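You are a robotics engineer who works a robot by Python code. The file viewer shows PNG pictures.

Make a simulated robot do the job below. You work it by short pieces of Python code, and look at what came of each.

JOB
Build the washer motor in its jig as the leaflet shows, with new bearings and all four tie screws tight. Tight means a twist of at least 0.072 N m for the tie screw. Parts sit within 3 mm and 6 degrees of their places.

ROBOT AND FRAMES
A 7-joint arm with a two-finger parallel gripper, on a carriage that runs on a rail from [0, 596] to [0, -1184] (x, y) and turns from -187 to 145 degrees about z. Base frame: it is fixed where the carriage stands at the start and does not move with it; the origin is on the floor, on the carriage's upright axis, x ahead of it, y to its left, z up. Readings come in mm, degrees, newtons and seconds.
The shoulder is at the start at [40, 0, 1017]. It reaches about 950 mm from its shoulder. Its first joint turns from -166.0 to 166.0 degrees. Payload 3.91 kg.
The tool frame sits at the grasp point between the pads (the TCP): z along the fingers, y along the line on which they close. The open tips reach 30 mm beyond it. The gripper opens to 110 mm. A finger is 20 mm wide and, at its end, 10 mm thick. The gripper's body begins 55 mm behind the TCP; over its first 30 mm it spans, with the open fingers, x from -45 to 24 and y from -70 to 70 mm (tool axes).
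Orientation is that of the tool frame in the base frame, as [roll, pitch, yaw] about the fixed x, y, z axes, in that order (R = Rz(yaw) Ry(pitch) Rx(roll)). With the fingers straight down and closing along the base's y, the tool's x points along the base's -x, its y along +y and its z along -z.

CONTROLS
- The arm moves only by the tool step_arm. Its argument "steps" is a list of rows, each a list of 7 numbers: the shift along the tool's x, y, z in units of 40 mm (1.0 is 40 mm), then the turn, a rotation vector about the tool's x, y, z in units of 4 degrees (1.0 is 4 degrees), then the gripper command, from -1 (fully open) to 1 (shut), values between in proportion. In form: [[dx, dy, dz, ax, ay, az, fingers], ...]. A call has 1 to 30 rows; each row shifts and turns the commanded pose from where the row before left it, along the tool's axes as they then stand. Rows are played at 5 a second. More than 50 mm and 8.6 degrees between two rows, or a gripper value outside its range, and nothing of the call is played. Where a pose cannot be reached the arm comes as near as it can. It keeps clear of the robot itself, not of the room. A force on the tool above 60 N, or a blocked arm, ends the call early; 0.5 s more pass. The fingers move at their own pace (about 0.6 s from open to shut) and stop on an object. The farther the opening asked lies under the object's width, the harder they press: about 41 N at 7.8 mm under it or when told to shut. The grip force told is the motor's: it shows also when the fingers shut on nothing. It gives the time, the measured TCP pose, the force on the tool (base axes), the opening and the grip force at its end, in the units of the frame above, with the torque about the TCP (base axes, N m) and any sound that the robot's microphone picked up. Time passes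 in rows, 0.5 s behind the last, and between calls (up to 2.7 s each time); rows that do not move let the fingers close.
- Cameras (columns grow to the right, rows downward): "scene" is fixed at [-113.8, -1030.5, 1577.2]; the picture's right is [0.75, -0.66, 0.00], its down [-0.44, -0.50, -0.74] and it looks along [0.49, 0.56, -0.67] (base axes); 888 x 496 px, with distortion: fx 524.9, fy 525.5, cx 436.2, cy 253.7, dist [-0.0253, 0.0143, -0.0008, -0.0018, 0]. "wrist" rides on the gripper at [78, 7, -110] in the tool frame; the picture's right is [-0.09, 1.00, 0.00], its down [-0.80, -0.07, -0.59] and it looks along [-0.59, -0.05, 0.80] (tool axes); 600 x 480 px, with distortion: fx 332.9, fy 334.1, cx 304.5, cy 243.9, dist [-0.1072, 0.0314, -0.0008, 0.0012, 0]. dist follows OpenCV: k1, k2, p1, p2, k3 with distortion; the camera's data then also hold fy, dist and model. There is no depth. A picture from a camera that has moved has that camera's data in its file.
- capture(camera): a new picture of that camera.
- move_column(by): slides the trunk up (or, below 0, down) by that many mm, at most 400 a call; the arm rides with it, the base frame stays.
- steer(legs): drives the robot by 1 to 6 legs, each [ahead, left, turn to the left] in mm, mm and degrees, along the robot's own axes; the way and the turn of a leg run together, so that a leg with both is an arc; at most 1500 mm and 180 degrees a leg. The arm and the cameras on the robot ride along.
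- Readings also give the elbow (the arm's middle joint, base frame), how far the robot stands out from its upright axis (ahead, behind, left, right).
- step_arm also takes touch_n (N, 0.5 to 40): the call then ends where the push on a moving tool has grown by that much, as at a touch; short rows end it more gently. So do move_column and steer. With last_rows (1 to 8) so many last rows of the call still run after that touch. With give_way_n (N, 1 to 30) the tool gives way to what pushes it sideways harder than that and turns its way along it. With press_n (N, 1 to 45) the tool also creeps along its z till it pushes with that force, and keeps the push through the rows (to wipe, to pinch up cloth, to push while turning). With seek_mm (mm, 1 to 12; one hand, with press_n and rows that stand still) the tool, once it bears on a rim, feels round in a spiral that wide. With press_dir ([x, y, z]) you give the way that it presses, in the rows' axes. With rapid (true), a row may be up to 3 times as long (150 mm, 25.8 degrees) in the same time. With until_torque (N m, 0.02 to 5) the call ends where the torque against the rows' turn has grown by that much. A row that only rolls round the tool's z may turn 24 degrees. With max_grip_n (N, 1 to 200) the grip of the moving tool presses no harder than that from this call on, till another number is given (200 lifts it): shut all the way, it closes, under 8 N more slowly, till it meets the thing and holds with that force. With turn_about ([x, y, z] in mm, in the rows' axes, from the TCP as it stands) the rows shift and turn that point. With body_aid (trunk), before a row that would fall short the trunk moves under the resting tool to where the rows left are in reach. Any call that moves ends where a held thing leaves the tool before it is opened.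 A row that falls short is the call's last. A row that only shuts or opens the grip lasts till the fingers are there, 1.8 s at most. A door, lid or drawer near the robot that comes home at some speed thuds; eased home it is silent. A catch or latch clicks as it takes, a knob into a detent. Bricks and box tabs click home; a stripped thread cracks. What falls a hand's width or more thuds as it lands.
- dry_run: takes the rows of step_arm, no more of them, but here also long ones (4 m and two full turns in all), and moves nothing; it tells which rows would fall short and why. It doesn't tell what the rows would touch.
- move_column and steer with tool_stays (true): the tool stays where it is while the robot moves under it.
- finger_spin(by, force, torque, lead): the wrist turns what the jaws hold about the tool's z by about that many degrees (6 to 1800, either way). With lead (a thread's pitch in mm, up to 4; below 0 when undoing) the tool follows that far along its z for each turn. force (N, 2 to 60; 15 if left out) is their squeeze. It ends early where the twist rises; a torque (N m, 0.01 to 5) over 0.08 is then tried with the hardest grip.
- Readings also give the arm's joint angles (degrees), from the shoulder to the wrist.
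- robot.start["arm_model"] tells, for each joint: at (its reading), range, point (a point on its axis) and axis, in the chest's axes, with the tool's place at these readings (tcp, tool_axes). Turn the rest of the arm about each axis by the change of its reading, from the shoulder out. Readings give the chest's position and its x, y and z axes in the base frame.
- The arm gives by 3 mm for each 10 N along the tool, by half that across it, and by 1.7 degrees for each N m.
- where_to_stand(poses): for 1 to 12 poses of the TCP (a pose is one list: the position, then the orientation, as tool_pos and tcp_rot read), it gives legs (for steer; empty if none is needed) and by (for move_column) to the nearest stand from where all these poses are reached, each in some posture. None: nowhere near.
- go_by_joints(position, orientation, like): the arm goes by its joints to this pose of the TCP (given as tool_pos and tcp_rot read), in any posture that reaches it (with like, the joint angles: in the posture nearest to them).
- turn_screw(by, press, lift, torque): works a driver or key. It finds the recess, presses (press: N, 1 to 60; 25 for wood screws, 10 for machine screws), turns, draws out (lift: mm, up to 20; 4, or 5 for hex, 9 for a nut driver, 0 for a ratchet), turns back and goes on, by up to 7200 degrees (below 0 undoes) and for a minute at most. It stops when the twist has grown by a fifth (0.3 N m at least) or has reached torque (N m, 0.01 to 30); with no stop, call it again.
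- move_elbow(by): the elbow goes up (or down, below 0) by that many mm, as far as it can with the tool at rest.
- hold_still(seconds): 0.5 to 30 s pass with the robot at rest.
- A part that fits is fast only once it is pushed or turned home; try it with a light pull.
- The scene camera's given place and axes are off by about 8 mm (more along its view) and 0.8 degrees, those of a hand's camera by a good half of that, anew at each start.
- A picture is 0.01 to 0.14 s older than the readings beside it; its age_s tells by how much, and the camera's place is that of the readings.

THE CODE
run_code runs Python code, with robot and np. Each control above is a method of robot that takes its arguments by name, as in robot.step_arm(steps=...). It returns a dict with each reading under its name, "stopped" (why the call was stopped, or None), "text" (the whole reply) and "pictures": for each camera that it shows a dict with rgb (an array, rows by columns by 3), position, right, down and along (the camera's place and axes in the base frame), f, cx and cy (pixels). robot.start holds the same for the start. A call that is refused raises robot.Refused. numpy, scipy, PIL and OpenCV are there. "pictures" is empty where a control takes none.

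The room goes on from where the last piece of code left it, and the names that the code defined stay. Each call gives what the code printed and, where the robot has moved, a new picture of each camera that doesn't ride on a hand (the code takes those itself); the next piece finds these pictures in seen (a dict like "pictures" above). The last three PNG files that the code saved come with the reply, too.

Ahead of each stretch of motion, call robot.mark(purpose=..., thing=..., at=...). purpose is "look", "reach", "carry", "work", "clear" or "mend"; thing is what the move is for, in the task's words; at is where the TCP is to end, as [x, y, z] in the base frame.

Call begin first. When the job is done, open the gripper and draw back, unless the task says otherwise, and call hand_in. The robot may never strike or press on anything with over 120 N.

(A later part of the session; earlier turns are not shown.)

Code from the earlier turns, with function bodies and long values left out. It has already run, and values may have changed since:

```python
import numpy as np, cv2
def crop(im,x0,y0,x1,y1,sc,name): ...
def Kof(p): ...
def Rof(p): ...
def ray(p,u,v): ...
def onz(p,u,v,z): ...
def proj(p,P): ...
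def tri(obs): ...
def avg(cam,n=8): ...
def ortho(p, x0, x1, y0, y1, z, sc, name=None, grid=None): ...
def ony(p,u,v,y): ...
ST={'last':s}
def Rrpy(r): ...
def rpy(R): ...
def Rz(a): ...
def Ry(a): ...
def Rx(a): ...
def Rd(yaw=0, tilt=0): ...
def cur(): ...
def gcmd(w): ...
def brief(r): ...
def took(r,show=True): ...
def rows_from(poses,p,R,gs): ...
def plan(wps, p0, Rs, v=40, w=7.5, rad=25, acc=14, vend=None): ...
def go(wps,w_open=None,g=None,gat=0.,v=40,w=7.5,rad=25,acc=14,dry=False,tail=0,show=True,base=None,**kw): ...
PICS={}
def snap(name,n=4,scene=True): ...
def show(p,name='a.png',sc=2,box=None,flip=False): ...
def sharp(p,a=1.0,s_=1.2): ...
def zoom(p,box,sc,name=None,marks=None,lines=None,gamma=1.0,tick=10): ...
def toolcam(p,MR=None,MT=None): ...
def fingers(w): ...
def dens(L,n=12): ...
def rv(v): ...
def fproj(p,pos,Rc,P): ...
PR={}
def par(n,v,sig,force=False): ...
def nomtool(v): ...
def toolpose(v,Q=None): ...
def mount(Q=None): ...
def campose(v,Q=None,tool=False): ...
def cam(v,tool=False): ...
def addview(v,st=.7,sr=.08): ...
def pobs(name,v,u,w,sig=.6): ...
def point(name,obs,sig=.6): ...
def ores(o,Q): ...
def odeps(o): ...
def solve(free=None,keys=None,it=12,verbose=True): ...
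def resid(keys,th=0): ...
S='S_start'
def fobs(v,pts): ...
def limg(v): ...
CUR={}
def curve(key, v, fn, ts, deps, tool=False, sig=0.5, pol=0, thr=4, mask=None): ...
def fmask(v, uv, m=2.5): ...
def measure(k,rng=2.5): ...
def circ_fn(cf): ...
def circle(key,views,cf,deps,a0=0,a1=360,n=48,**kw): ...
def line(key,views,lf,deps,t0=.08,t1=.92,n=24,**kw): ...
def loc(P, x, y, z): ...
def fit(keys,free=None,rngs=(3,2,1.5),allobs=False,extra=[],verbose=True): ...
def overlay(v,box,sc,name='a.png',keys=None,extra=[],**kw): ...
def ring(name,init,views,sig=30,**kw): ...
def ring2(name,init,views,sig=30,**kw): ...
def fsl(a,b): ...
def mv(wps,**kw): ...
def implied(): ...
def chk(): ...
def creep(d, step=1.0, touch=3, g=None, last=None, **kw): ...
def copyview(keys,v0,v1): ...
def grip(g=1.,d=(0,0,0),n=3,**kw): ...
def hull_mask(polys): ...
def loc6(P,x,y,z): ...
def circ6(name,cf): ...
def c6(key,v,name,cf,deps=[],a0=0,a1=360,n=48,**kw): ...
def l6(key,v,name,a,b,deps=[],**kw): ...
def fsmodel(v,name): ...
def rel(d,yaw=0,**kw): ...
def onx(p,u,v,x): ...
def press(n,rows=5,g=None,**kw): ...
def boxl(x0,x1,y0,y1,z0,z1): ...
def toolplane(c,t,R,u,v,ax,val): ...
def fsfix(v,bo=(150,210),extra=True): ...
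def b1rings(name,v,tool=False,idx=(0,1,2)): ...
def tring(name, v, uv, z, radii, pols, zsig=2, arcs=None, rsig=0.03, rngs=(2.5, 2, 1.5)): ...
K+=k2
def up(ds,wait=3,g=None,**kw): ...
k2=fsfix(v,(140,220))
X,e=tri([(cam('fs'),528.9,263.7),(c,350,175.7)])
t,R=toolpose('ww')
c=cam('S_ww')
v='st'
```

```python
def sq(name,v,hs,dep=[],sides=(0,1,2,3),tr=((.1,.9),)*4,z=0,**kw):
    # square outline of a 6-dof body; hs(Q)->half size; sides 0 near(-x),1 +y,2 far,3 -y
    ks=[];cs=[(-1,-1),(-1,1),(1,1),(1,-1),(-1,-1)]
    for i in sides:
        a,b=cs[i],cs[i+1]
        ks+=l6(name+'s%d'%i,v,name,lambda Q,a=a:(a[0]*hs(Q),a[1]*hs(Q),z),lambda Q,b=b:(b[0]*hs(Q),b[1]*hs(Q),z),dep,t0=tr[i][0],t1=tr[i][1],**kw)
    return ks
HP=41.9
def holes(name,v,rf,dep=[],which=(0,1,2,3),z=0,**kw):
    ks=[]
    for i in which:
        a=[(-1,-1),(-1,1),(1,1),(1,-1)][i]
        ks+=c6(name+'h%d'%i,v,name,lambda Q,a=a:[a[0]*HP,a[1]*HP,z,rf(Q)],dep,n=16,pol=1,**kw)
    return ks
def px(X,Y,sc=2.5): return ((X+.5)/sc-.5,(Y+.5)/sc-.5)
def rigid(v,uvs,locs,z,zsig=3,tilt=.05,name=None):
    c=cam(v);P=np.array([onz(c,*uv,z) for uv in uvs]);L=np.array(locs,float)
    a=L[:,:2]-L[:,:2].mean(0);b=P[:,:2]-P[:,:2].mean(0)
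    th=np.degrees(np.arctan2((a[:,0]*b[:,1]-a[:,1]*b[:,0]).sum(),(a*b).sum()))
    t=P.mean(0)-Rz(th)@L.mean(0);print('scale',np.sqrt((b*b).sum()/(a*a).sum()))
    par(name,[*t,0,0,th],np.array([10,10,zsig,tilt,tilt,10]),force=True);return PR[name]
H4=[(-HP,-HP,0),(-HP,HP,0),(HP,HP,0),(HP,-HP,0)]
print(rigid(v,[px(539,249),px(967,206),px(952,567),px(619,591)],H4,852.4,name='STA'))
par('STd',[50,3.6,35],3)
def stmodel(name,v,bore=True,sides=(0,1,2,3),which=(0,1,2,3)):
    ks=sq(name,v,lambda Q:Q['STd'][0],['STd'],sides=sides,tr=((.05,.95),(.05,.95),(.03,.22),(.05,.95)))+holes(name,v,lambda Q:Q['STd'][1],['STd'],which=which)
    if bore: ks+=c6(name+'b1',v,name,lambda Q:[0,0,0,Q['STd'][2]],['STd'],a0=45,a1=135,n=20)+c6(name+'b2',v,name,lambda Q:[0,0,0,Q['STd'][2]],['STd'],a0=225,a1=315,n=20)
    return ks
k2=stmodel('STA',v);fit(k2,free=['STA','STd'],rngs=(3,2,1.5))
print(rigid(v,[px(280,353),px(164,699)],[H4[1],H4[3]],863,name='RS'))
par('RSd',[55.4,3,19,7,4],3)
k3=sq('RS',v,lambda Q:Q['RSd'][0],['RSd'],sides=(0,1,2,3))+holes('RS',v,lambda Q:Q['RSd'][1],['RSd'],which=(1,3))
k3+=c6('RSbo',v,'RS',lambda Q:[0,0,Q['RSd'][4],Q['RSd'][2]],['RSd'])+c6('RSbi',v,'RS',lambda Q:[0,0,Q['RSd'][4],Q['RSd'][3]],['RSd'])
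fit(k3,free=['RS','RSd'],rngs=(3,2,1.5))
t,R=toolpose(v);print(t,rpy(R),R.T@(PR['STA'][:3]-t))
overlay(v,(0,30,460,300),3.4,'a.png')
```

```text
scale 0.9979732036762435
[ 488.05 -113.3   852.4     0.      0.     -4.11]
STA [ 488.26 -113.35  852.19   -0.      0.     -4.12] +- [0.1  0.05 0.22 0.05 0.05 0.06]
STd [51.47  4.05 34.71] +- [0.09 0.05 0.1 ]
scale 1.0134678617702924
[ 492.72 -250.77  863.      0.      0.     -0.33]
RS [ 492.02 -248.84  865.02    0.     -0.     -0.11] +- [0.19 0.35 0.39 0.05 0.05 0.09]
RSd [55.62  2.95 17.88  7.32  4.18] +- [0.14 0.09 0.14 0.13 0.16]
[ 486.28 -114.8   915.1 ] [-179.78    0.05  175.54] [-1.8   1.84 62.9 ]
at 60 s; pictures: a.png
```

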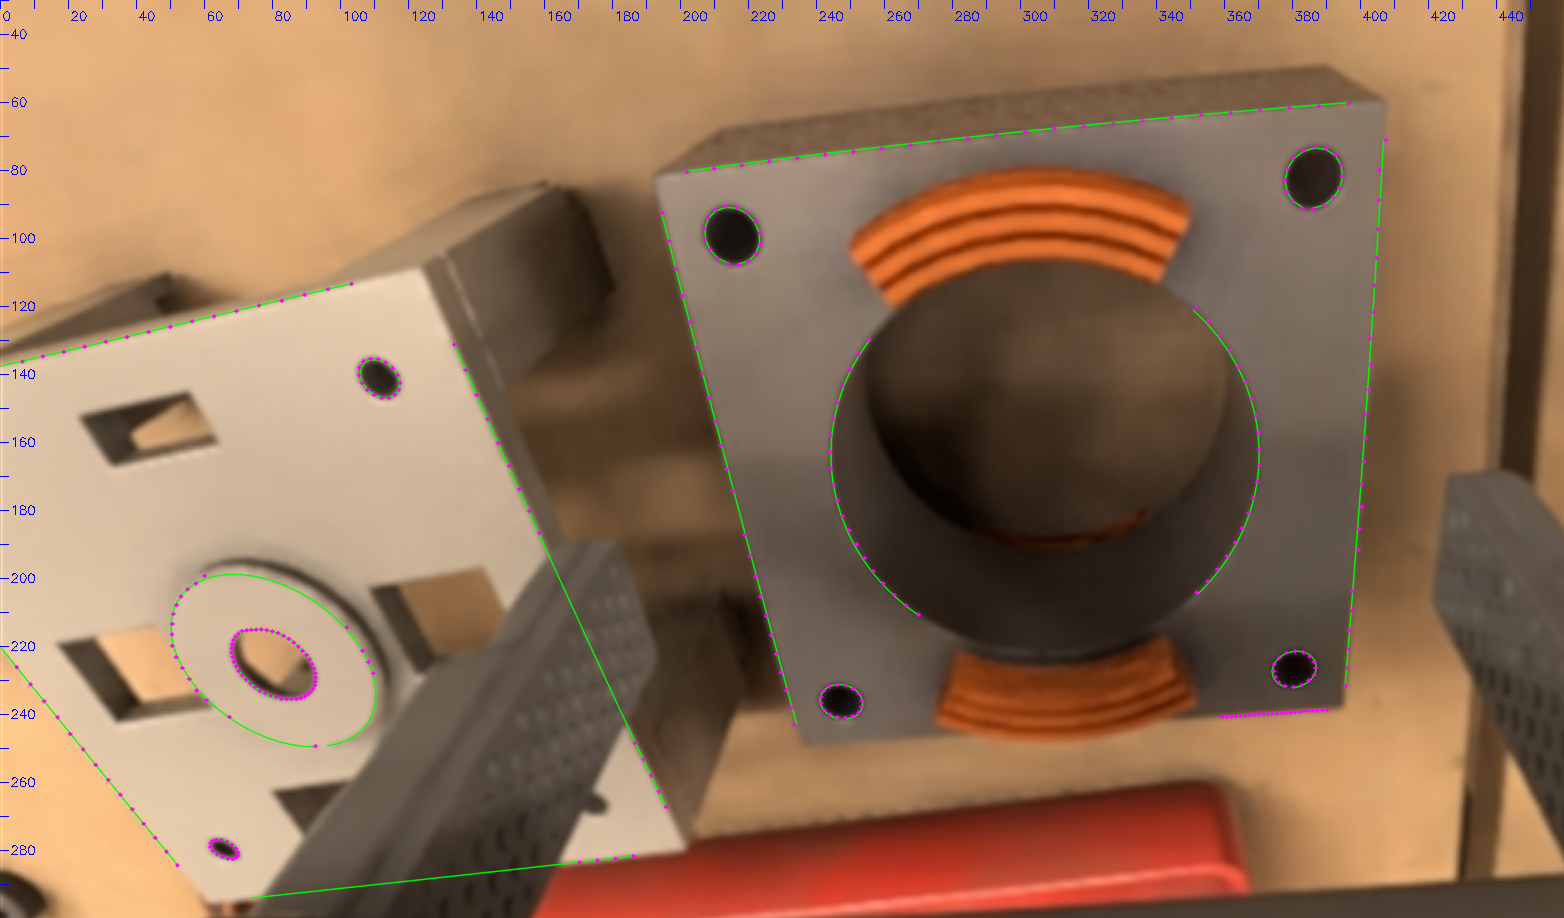

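```python
ST['cmd']=toolpose('st')
r=mv([([488.26,-113.35,886],Rd(-4.12))],v=25,acc=10);t,R=chk()
v='st2';snap(v,4,scene=False);addview(v)
ks=stmodel('STA',v);fit(ks,free=['v_'+v],rngs=(4,2,1.5))
t,R=toolpose(v);print(t,rpy(R),R.T@(PR['STA'][:3]-t))
```

```text
t 61.0 pos [488.3, -113.3, 886.4] rot [-179.8, -0.2, 176.1] F [0.4, -0.1, 0.0] T [0.0, -0.01, -0.02] w 109.9 gf 0.0 stop None
   > joints allow a turn about the tool's z of: [180.0, -260.0]
  cmd [ 488.26 -113.35  886.  ] pic-cmd [-0.2   1.59 -1.76] rot [-0.16 -0.    0.25] read-cmd [0.04 0.05 0.4 ]
v_st2 [ 0.38 -1.14  1.66 -0.01 -0.02 -0.02] +- [0.07 0.07 0.11 0.07 0.07 0.05]
[ 488.44 -112.9   885.9 ] [-179.83    0.03  176.12] [ 0.16 -0.36 33.71]
at 61 s; pictures: scene
```

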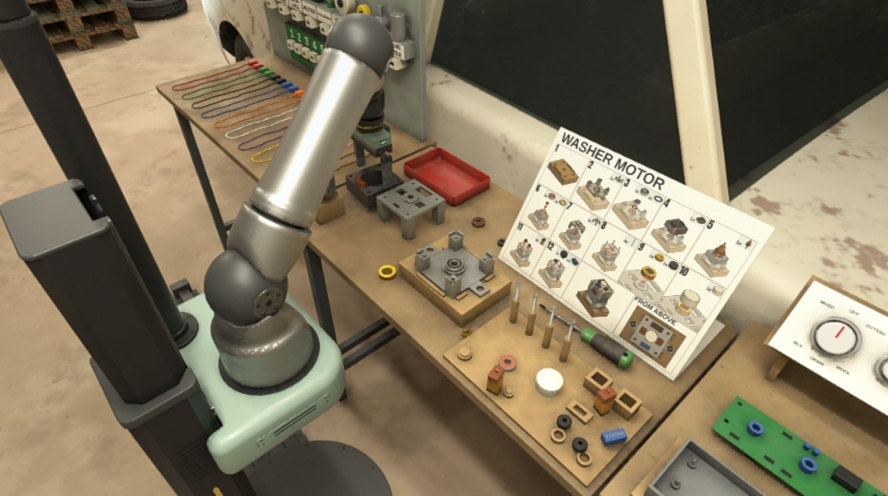

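```python
r=rel([-.15,-.4,-36],yaw=-.2,v=20,acc=8)
r=grip(1.,n=3)
snap('st3',4,scene=False)
robot.mark(purpose="carry",thing="stator",at=[420.7,-472.5,920])
p0=ST['cmd'][0]
r=mv([([p0[0],p0[1],965],Rd(-4.2)),([420.7,-472.5,965],Rd(-.1)),([420.7,-472.5,938],Rd(-.1))],rad=[30,22],v=32,acc=7,tail=2);chk()
v='st4';snap(v,6);addview(v)
show(PICS[v],'a.png',2.5,(0,0,600,330))
```

```text
t 62.3 pos [487.6, -113.7, 849.4] rot [-179.8, -0.1, 176.1] F [0.6, -0.6, -0.7] T [-0.01, 0.0, 0.0] w 109.9 gf 0.1 stop None
   > joints allow a turn about the tool's z of: [180.0, -260.0]
t 63.3 pos [487.6, -113.4, 849.6] rot [-179.8, -0.1, 176.0] F [-1.0, -2.0, 1.2] T [0.17, -0.35, -0.12] w 103.9 gf 41.0 stop None
   > mean force: [0.51, 1.12, 0.27]
   > joints allow a turn about the tool's z of: [180.0, -260.0]
t 67.8 pos [422.3, -472.4, 936.5] rot [-179.9, -0.4, 180.0] F [-0.5, -0.3, -19.3] T [-0.02, -0.01, 0.03] w 103.9 gf 41.5 stop None
   > mean force: [-0.07, -0.21, -19.97]
   > joints allow a turn about the tool's z of: [180.0, -230.0]
  cmd [ 420.7 -472.5  938. ] pic-cmd [ 2.29 -0.85 -1.18] rot [0.13 0.27 0.18] read-cmd [ 1.6  0.1 -1.5]
at 68 s; pictures: scene, a.png
```

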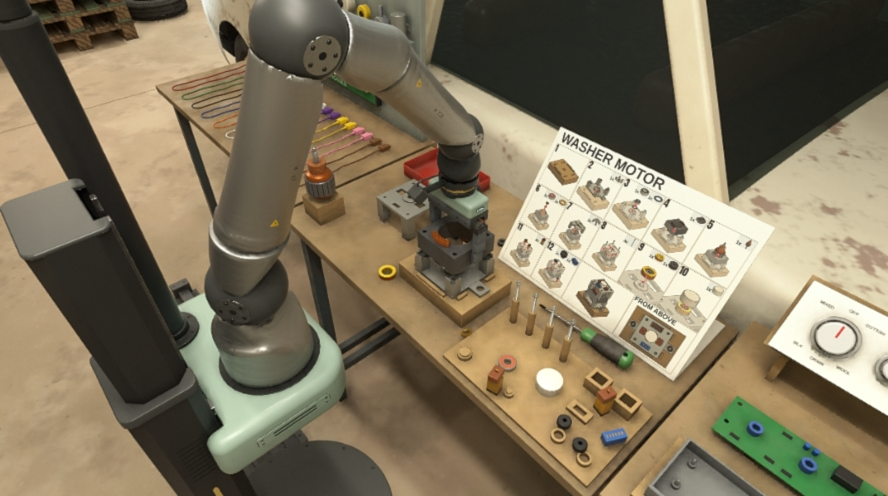

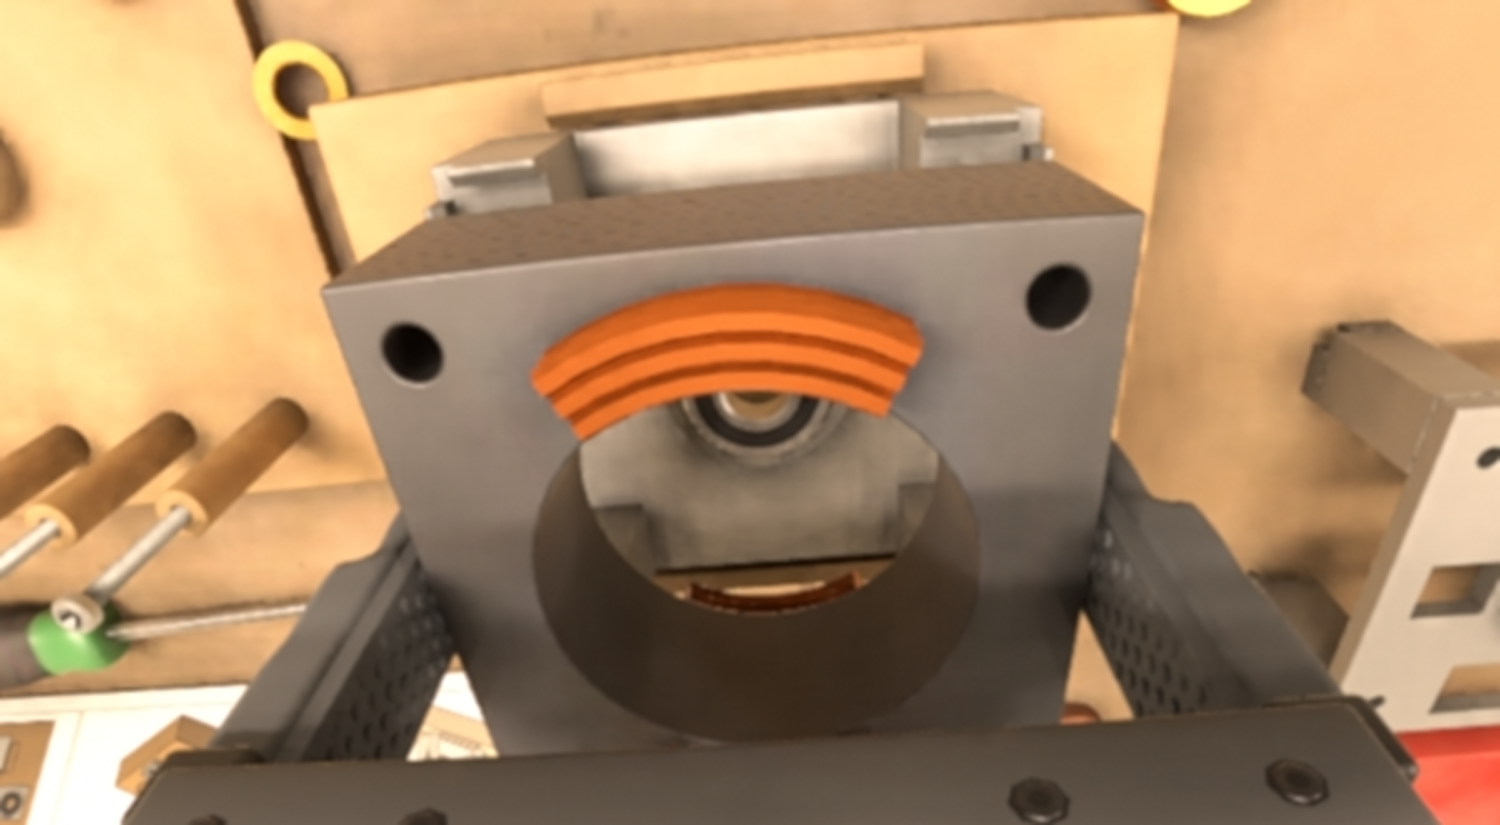

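```python
ks=copyview([k for k in K if k[0] in('jige0','jige1','jige3')],'jig',v)
m=hull_mask([[(128,115),(170,86),(420,63),(458,84),(440,300),(180,300)]])
for k in ks: CUR[k]['mask']=m
F='FS2';D=[F,'FSd','FSp']
ks+=line('f2l0',[v],lambda Q:(loc(Q[F],-Q['FSp'][0],-28,0),loc(Q[F],-Q['FSp'][0],28,0)),D)
for i,sy in enumerate((-1,1)):
    ks+=line('f2v%d'%i,[v],lambda Q,sy=sy:(loc(Q[F],-Q['FSp'][0],sy*33.8,0),loc(Q[F],-34,sy*33.8,0)),D,n=8,t0=.15,t1=.7)
ks+=circle('spo',[v],lambda Q:Q['SP'][:4],['SP'],a0=150,a1=270,n=12)[:0]
fit(ks,free=['v_'+v],rngs=(4,2,1.5))
t,R=toolpose(v)
rigid(v,[px(413,351),px(1058,296)],H4[:2],t[2]+2.2,name='STh',tilt=2)
k2=stmodel('STh',v,sides=(0,1,3),which=(0,1))
fit(k2,free=['STh'],rngs=(4,2,1.5))
print(t,rpy(R),PR['FS2'])
overlay(v,(100,0,500,300),4,'a.png')
c=cam(v);P=PR['STh']
a=loc6(P,-51.5,51.5,0);print(onx(c,*px(1050,160),a[0])-P[:3],onx(c,*px(424,214),a[0])-P[:3])
```

```text
v_st4 [-0.14  0.91 -0.25 -0.03  0.01 -0.  ] +- [0.15 0.17 0.18 0.07 0.08 0.07]
scale 1.0008747854298714
STh [ 422.39 -472.33  939.      0.28    0.43   -0.04] +- [0.05 0.07 0.09 0.21 0.15 0.07]
[ 422.85 -472.43  936.56] [ 179.9    -0.29 -179.92] [ 420.62 -472.4   848.45   -0.08]
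[-51.46  51.6  -40.44] [-51.46 -54.24 -47.41]
at 68 s; pictures: a.png
```

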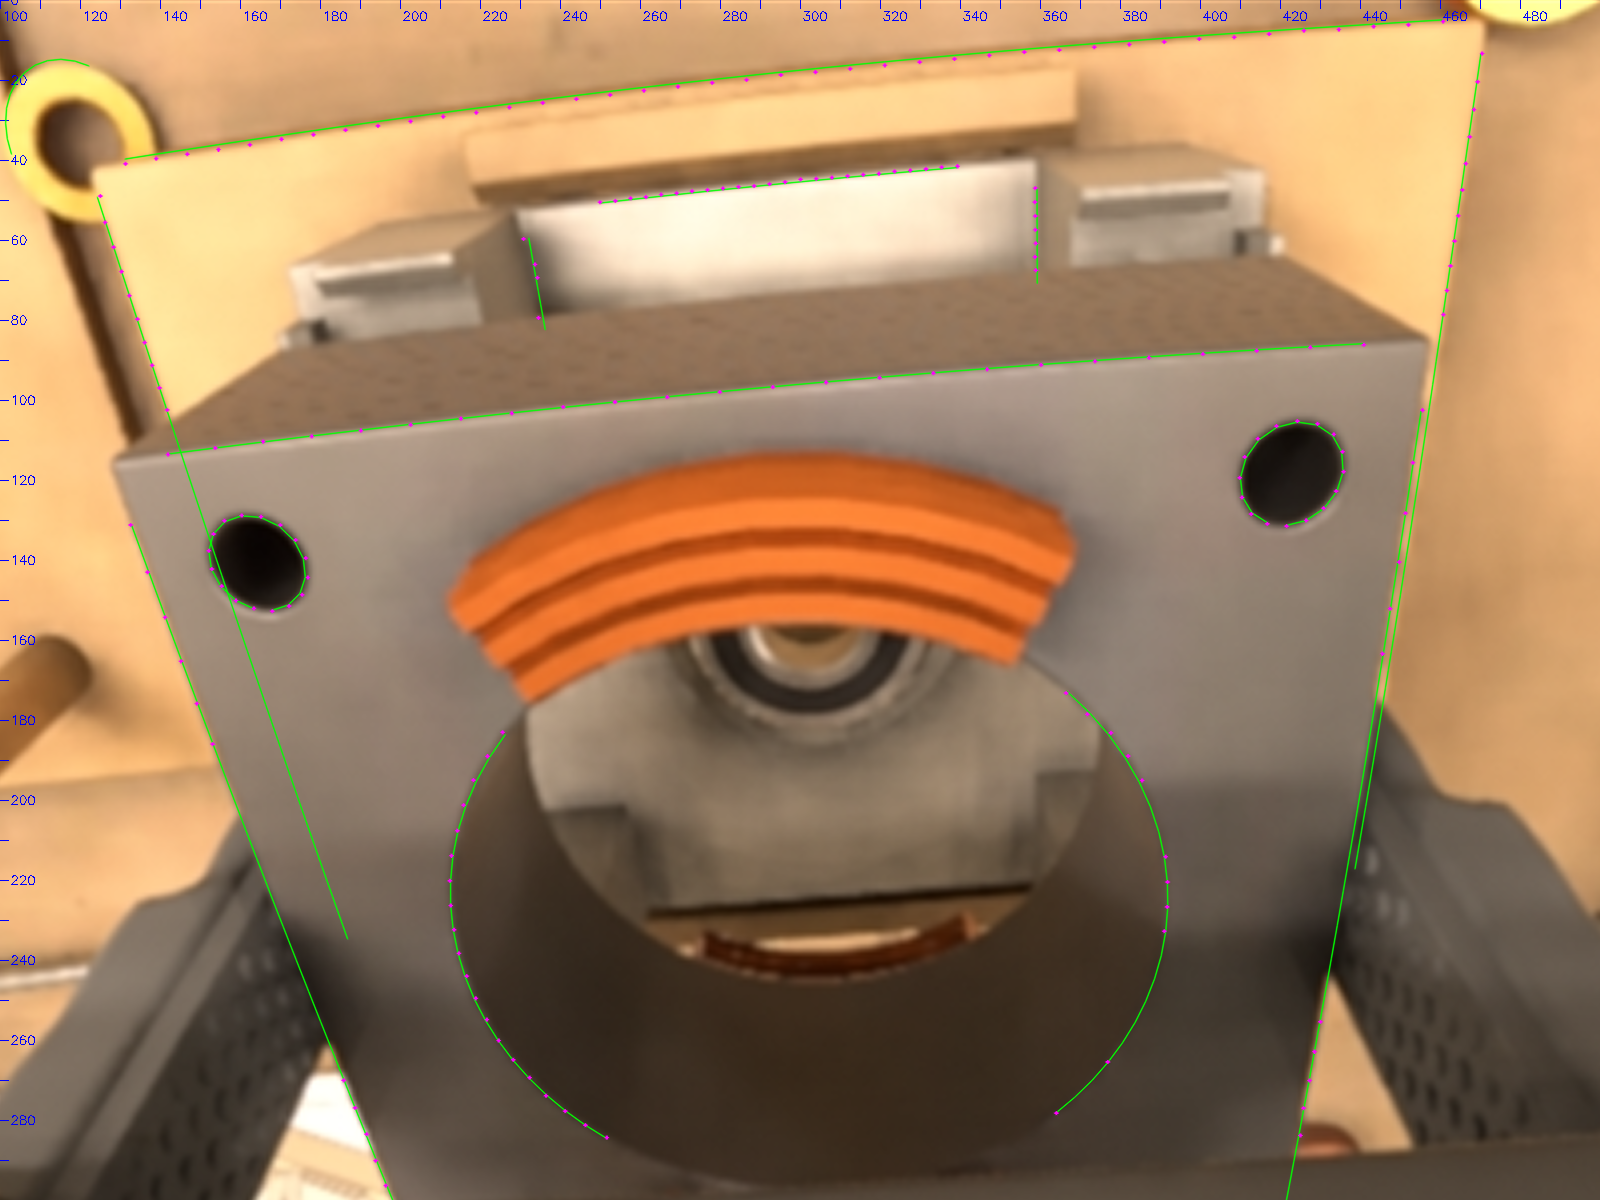

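```python
p,R=ST['cmd']
r=mv([(p+[-1.7,-.1,-7],Rx(-.15)@Ry(-.35)@R)],v=10,acc=6)
r=creep([0,0,-20],step=1.3,touch=14);chk()
v='st5';snap(v,6);addview(v)
ks=copyview([k for k in CUR if k[0] in('jige0','jige1','jige3','f2l0','f2v0','f2v1')],'st4',v)
fit(ks,free=['v_'+v],rngs=(4,2,1.5))
t,R=toolpose(v)
rigid(v,[px(413,351),px(1058,296)],H4[:2],t[2]+2.4,name='STh',tilt=2)
k2=stmodel('STh',v,sides=(0,1,3),which=(0,1))
fit(k2,free=['STh'],rngs=(4,2,1.5))
overlay(v,(100,0,500,200),4,'a.png');zoom(PICS['S_'+v],(390,190,520,330),8,'b.png')
```

```text
t 68.6 pos [419.5, -473.1, 928.8] rot [179.9, 0.4, -180.0] F [0.1, -0.2, -20.1] T [0.03, 0.02, 0.01] w 103.9 gf 41.0 stop None
   > joints allow a turn about the tool's z of: [180.0, -230.0]
t 72.6 pos [422.0, -474.0, 915.5] rot [-180.0, 0.3, -179.9] F [-0.2, -0.4, -19.0] T [0.02, -0.01, 0.01] w 103.9 gf 40.9 stop stopped in row 16: the force on the tool changed by as much as was asked; the commanded pose now lies on the row's line, as far along as the tool got
   > joints allow a turn about the tool's z of: [180.0, -230.0]
   > stopped in row 16: the force on the tool changed by as much as was asked; the commanded pose now lies on the row's line, as far along as the tool got
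  cmd [ 419.  -472.6  931. ] pic-cmd [  2.24   0.55 -15.04] rot [0.31 0.07 0.21] read-cmd [  3.   -1.4 -15.5]
v_st5 [ 0.24 -0.38  0.31 -0.03  0.02  0.  ] +- [0.12 0.16 0.15 0.07 0.08 0.06]
scale 0.9951131045670434
STh [ 421.05 -472.15  918.63   -0.15    0.2    -0.06] +- [0.05 0.07 0.09 0.21 0.15 0.07]
at 73 s; pictures: scene, a.png, b.png
```

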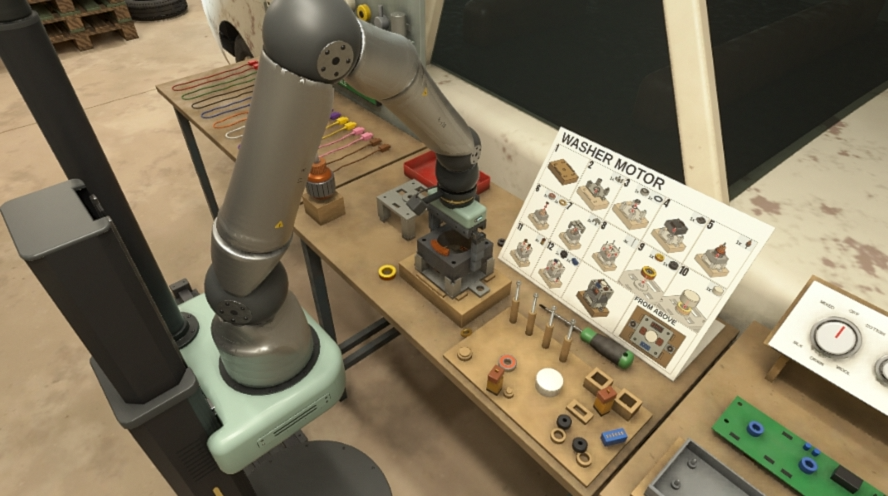

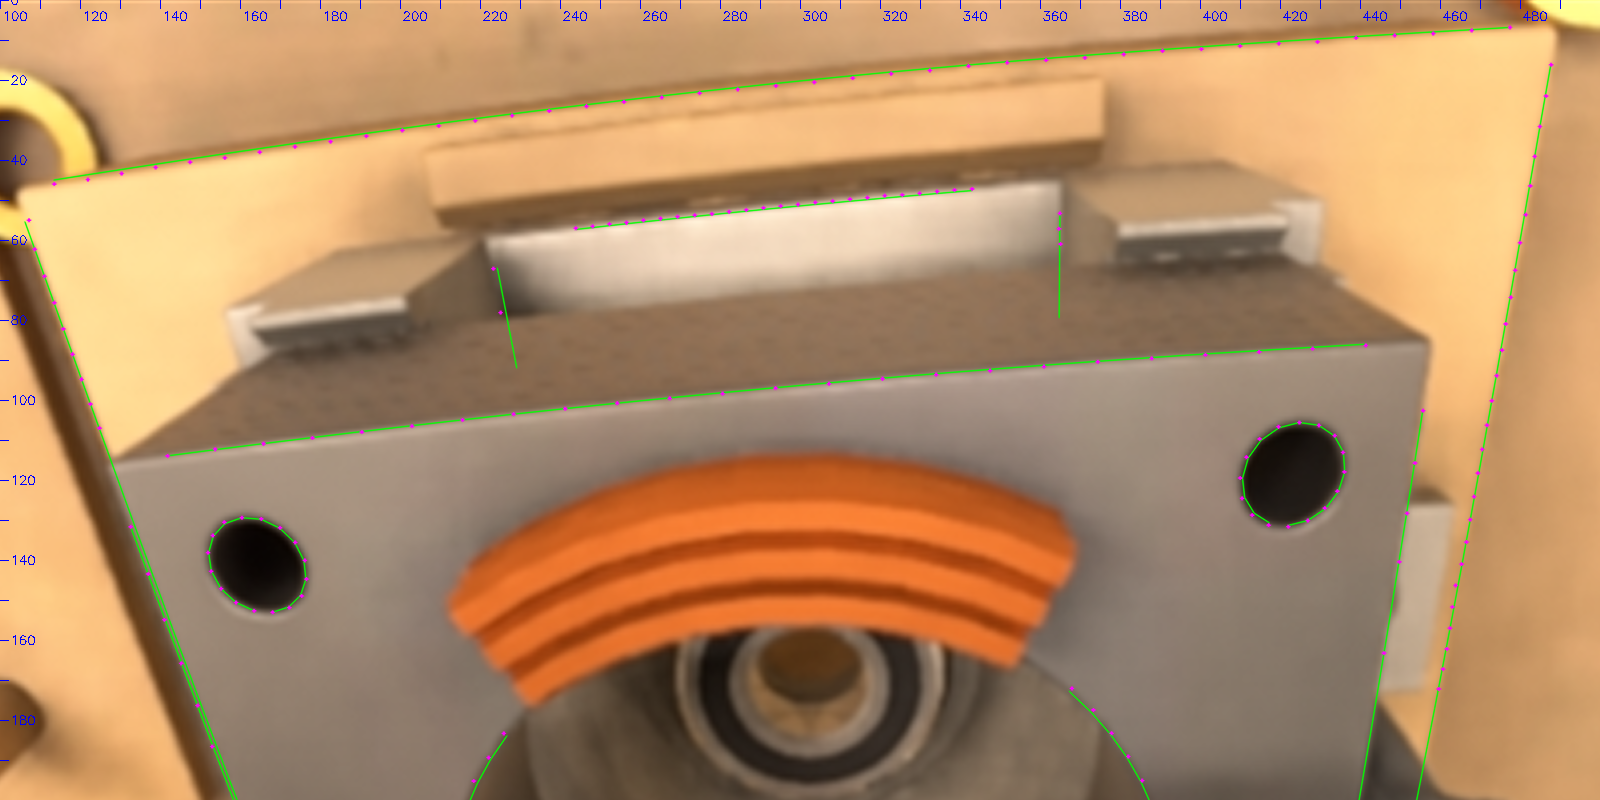

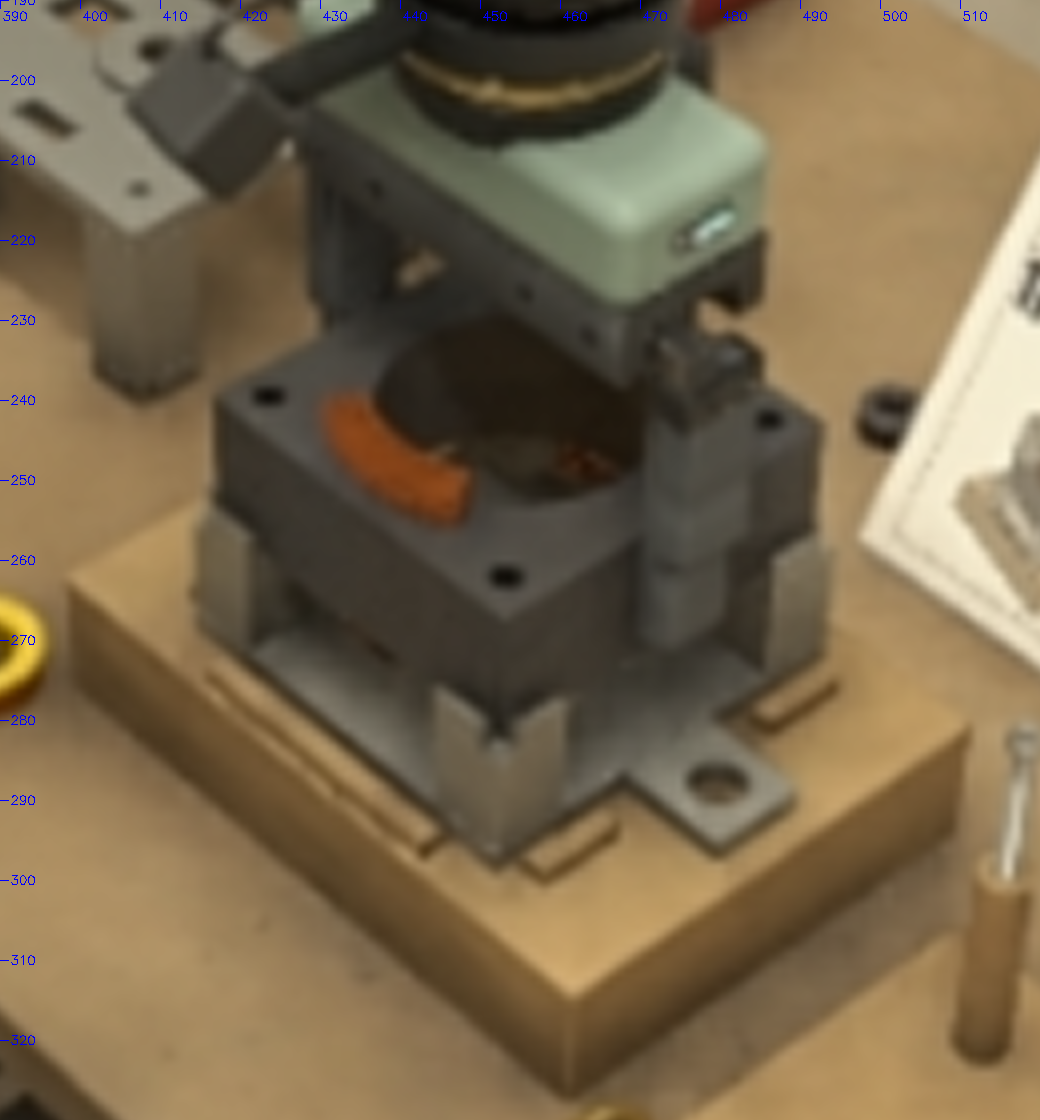

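```python
robot.mark(purpose="work",thing="stator",at=[421,-472.4,916])
r=press(24,5)
robot.mark(purpose="clear",thing="stator",at=[421,-472.4,975])
r=up([.5],wait=1,g=-1.);t,R=chk()
ST['cmd']=(np.array([421.3,-472.4,t[2]]),Rd(0))
robot.mark(purpose="reach",thing="rotor",at=[352,-94,960])
r=mv([([421.3,-472.4,985],Rd()),([375,-220,1035],Rd()),([352,-94,1030],Rd())],rad=[30,60],v=42,acc=10,w_open=62,gat=1.2);chk()
v='ro';snap(v,6);addview(v)
show(PICS[v],'a.png',2.5,(0,0,600,330));zoom(PICS['S_'+v],(390,200,520,330),8,'b.png')
```

```text
t 73.8 pos [421.8, -472.6, 916.0] rot [180.0, 0.6, 180.0] F [-0.8, -1.4, 1.7] T [0.62, -0.43, -0.18] w 104.0 gf 40.4 stop None
   > mean force: [-1.91, 0.99, -0.03]
   > joints allow a turn about the tool's z of: [180.0, -230.0]
t 75.5 pos [421.3, -473.6, 908.9] rot [179.9, 0.5, 180.0] F [0.6, -0.4, 0.8] T [0.0, -0.03, -0.04] w 109.9 gf 0.1 stop None
   > joints allow a turn about the tool's z of: [180.0, -230.0]
  cmd [ 419.  -472.6  931. ] pic-cmd [  1.66  -0.36 -23.13] rot [ 0.33 -0.15  0.09] read-cmd [  2.3  -1.  -22.1]
t 78.9 pos [350.0, -95.1, 1031.0] rot [-179.7, 0.3, 179.9] F [-0.3, -0.3, 0.2] T [0.02, 0.0, -0.01] w 62.2 gf 0.0 stop None
   > joints allow a turn about the tool's z of: [120.0, -280.0]
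  cmd [ 352.  -94. 1030.] pic-cmd [-1.1   0.06  0.83] rot [-0.32 -0.21 -0.03] read-cmd [-2.  -1.1  1. ]
at 79 s; pictures: scene, a.png, b.png
```

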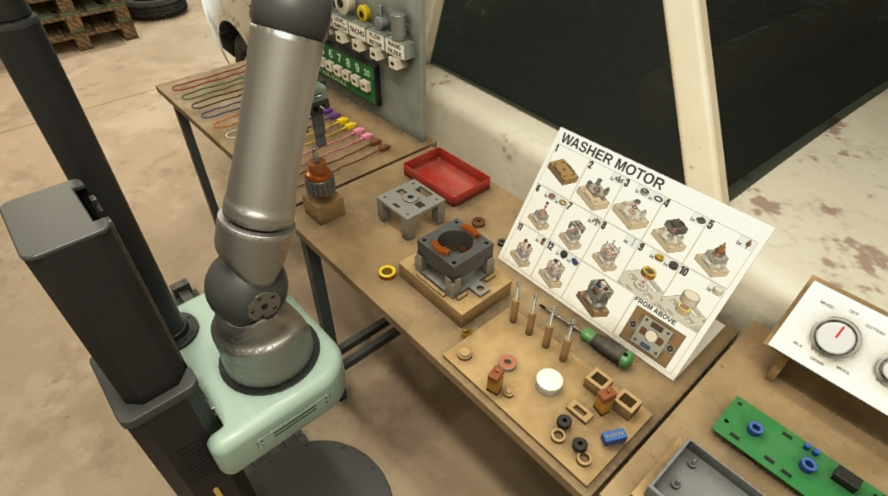

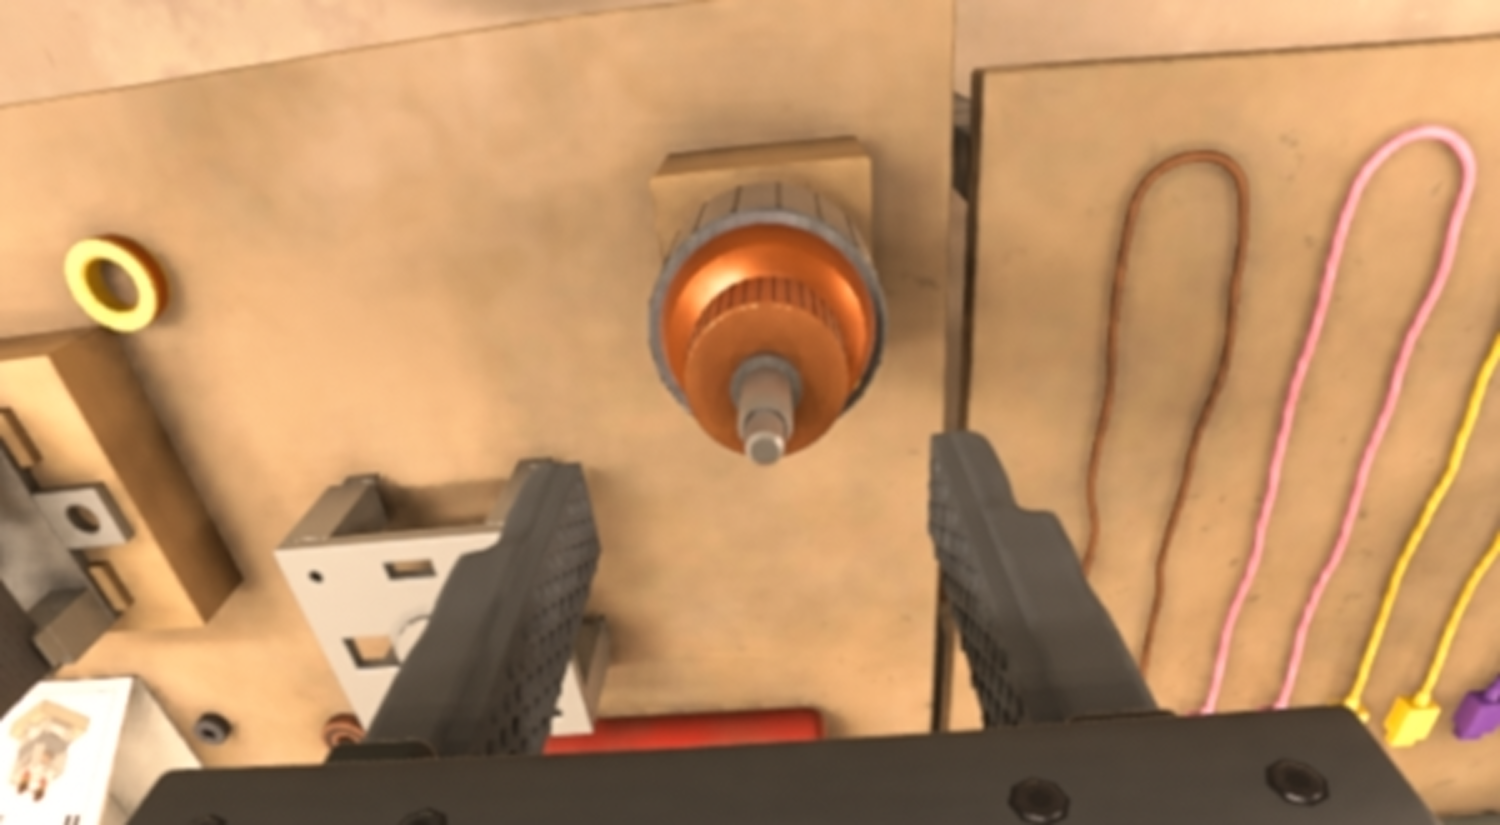

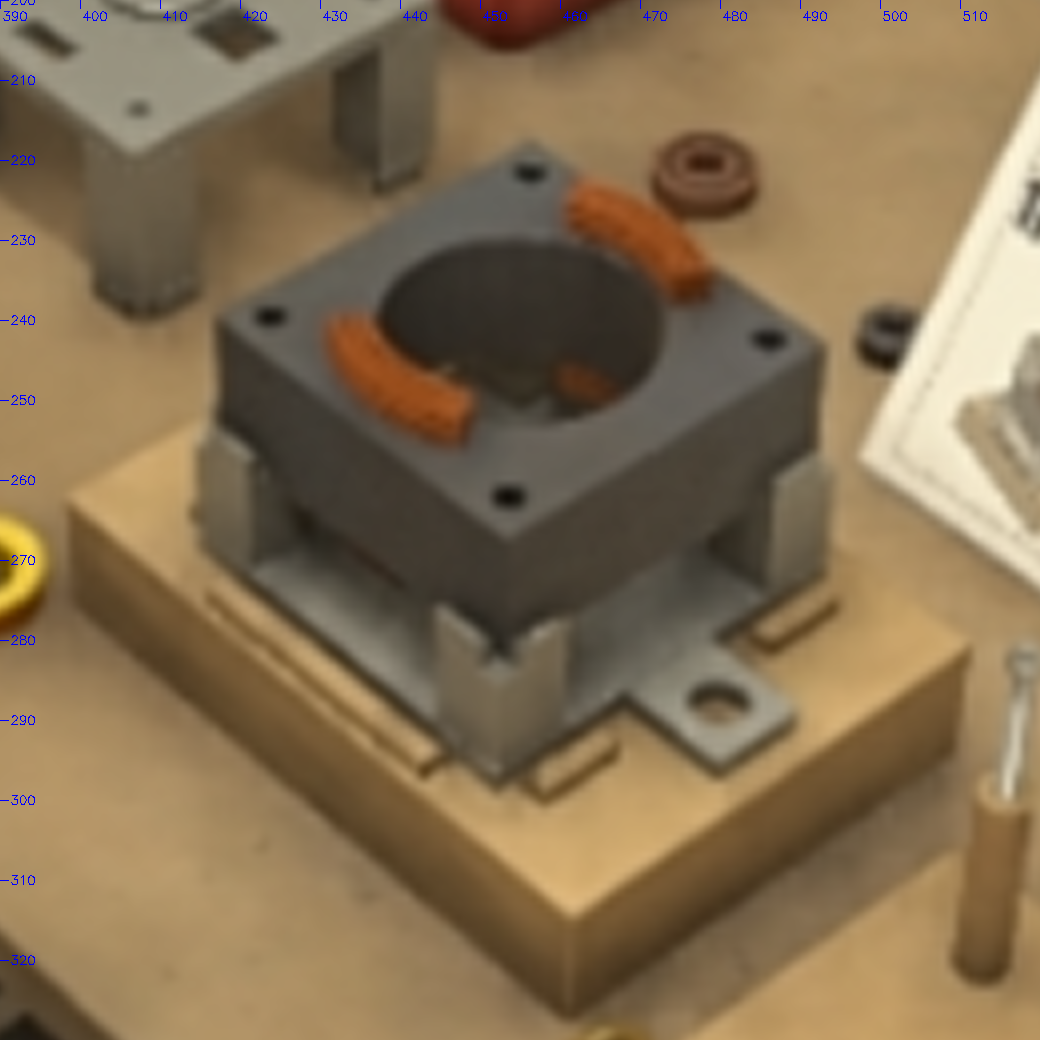

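```python
ks=copyview([k for k in K if k[0] in('COILo','COILi','jige0','jige1')],'jig',v)+holes('RS',v,lambda Q:Q['RSd'][1],['RSd'],which=(0,))
fit(ks,free=['v_'+v],rngs=(3,2,1.5))
X,e=tri([(cam(v),*px(765,448)),(cam(S),313.5,147.6)]);print('top',X,e)
X2,e=tri([(cam(v),*px(766,380)),(cam(S),315.3,161.3)]);print('comm',X2,e)
X3,e=tri([(cam(v),*px(767,322)),(cam(S),318.4,175.5)]);print('core',X3,e)
zoom(PICS[v],(245,55,370,200),8,'a.png')
zoom(PICS[S],(295,140,350,225),14,'b.png',gamma=.8)
```

```text
v_ro [-0.13  0.49 -0.23  0.08 -0.   -0.04] +- [0.41 0.47 0.52 0.07 0.07 0.07]
top [352.68 -92.5  978.88] [0.28, 0.28]
comm [351.31 -92.42 944.77] [0.32, 0.32]
core [351.06 -92.65 906.7 ] [1.2, 1.2]
at 79 s; pictures: a.png, b.png
```

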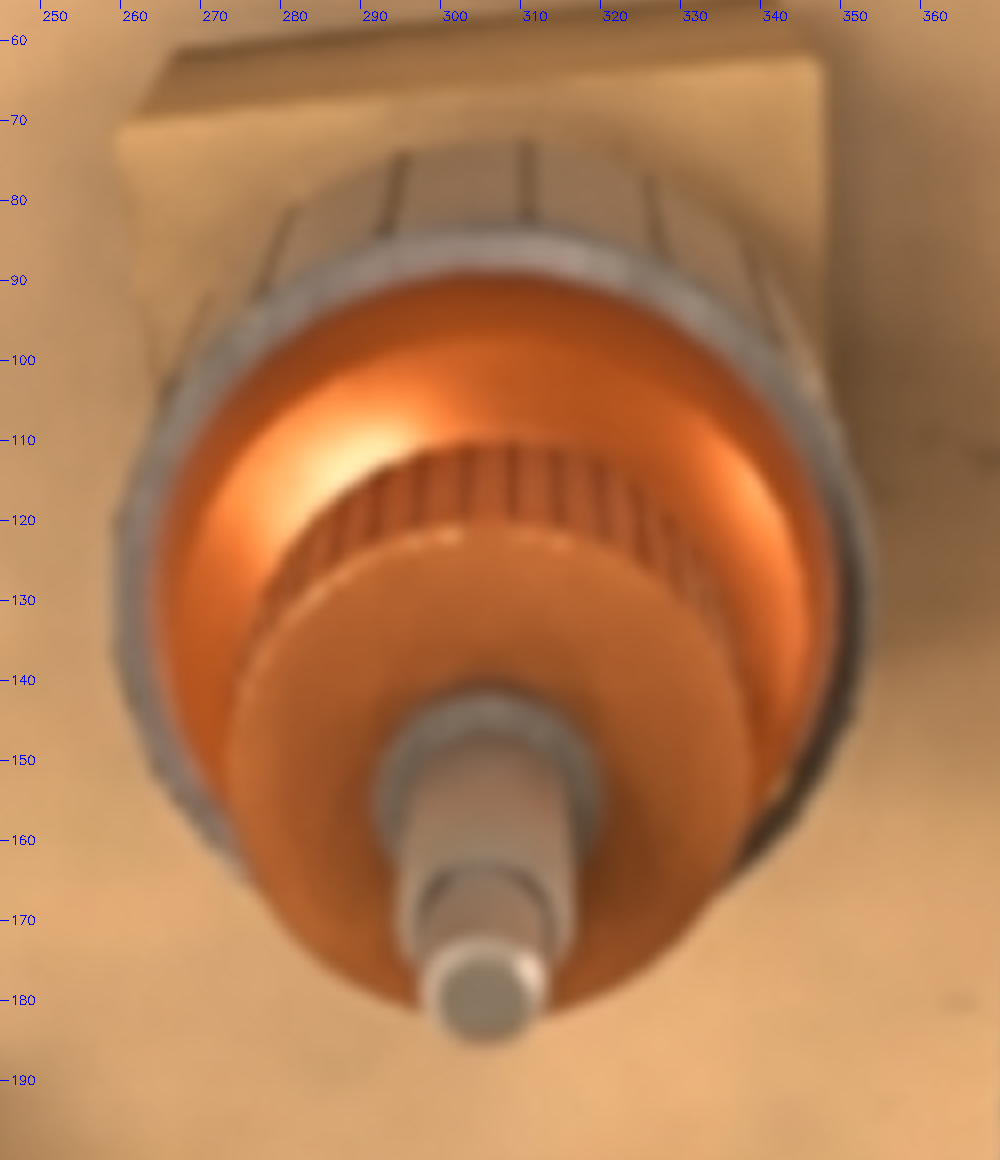

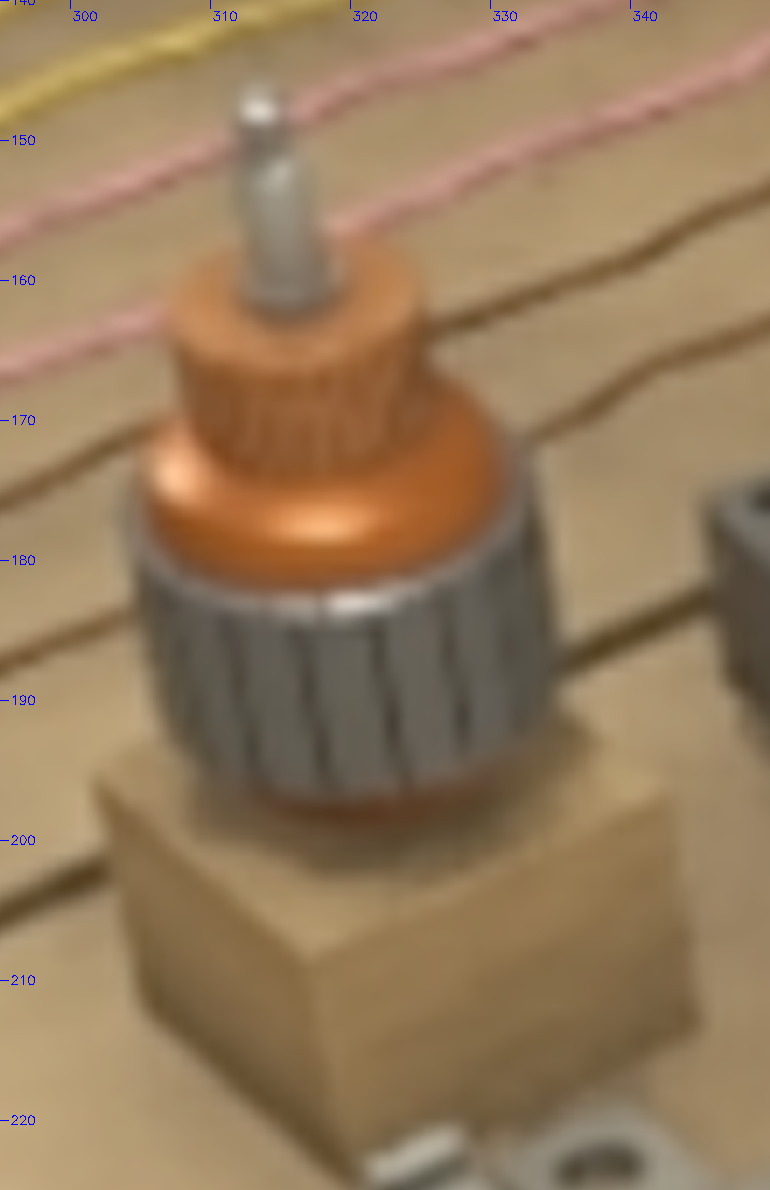

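```python
par('RO',[351.4,-92.5,944.8,0,0,0],np.array([5,5,3,.3,.3,.01]),force=True)
par('ROd',[20.3,8.3,1,33.5,-39,3.1,33.5],np.array([2,2,2,2,3,1,3]),force=True) # comm r, collar r, z, core r, z, tip r, z
def romodel(v,name='RO',core=True):
    ks=c6(name+'c',v,name,lambda Q:[0,0,0,Q['ROd'][0]],['ROd'],a0=30,a1=330,n=50)
    ks+=c6(name+'k',v,name,lambda Q:[0,0,Q['ROd'][2],Q['ROd'][1]],['ROd'],a0=70,a1=290,n=24)
    if core: ks+=c6(name+'o',v,name,lambda Q:[0,0,Q['ROd'][4],Q['ROd'][3]],['ROd'],a0=75,a1=285,n=40)
    ks+=c6(name+'t',v,name,lambda Q:[0,0,Q['ROd'][6],Q['ROd'][5]],['ROd'],n=16)
    return ks
kro=romodel(v);fit(kro,free=['RO','ROd'],rngs=(2,1.5))
ST['cmd']=toolpose('ro')
r=mv([([351.4,-92.5,956],Rd(0))],v=26,acc=8);chk()
v='ro2';snap(v,6,scene=False);addview(v)
ks=copyview([k for k in K if k[0] in('COILo','COILi')],'jig',v)
k2=romodel(v);fit(k2,free=['v_'+v],rngs=(4,2))
kro+=k2;fit(kro+ks,free=['v_'+v,'RO','ROd'],rngs=(2,1.5))
t,R=toolpose(v);print(t,rpy(R),R.T@(PR['RO'][:3]-t))
overlay(v,(180,70,440,300),5,'a.png')
```

```text
RO [352.25 -92.61 945.32  -0.03   0.02  -0.  ] +- [1.1  0.15 2.71 0.16 0.29 0.01]
ROd [ 19.93   8.66   0.71  33.66 -38.92   3.92  34.89] +- [0.31 0.21 0.76 0.5  1.36 0.12 0.76]
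t 80.6 pos [350.1, -92.9, 956.9] rot [179.5, 0.1, -180.0] F [-0.6, 1.0, 0.7] T [-0.02, -0.01, 0.0] w 62.2 gf 0.0 stop None
   > joints allow a turn about the tool's z of: [120.0, -280.0]
  cmd [351.4 -92.5 956. ] pic-cmd [ 0.29 -0.17 -1.51] rot [ 0.36 -0.09  0.1 ] read-cmd [-1.3 -0.4  0.9]
v_ro2 [-0.3   0.75  1.21  0.03  0.    0.  ] +- [0.18 0.06 0.25 0.07 0.08 0.08]
v_ro2 [-0.31  0.69  0.66 -0.03  0.01 -0.03] +- [0.26 0.11 0.46 0.06 0.08 0.07]
RO [352.8  -92.75 943.88  -0.17   0.02  -0.  ] +- [0.63 0.11 1.53 0.11 0.27 0.01]
ROd [ 20.02   8.71   0.7   33.75 -39.31   3.92  35.17] +- [0.2  0.14 0.36 0.35 0.8  0.08 0.48]
[351.38 -91.98 955.15] [ 179.67    0.08 -179.93] [-1.4  -0.83 11.26]
at 81 s; pictures: scene, a.png
```

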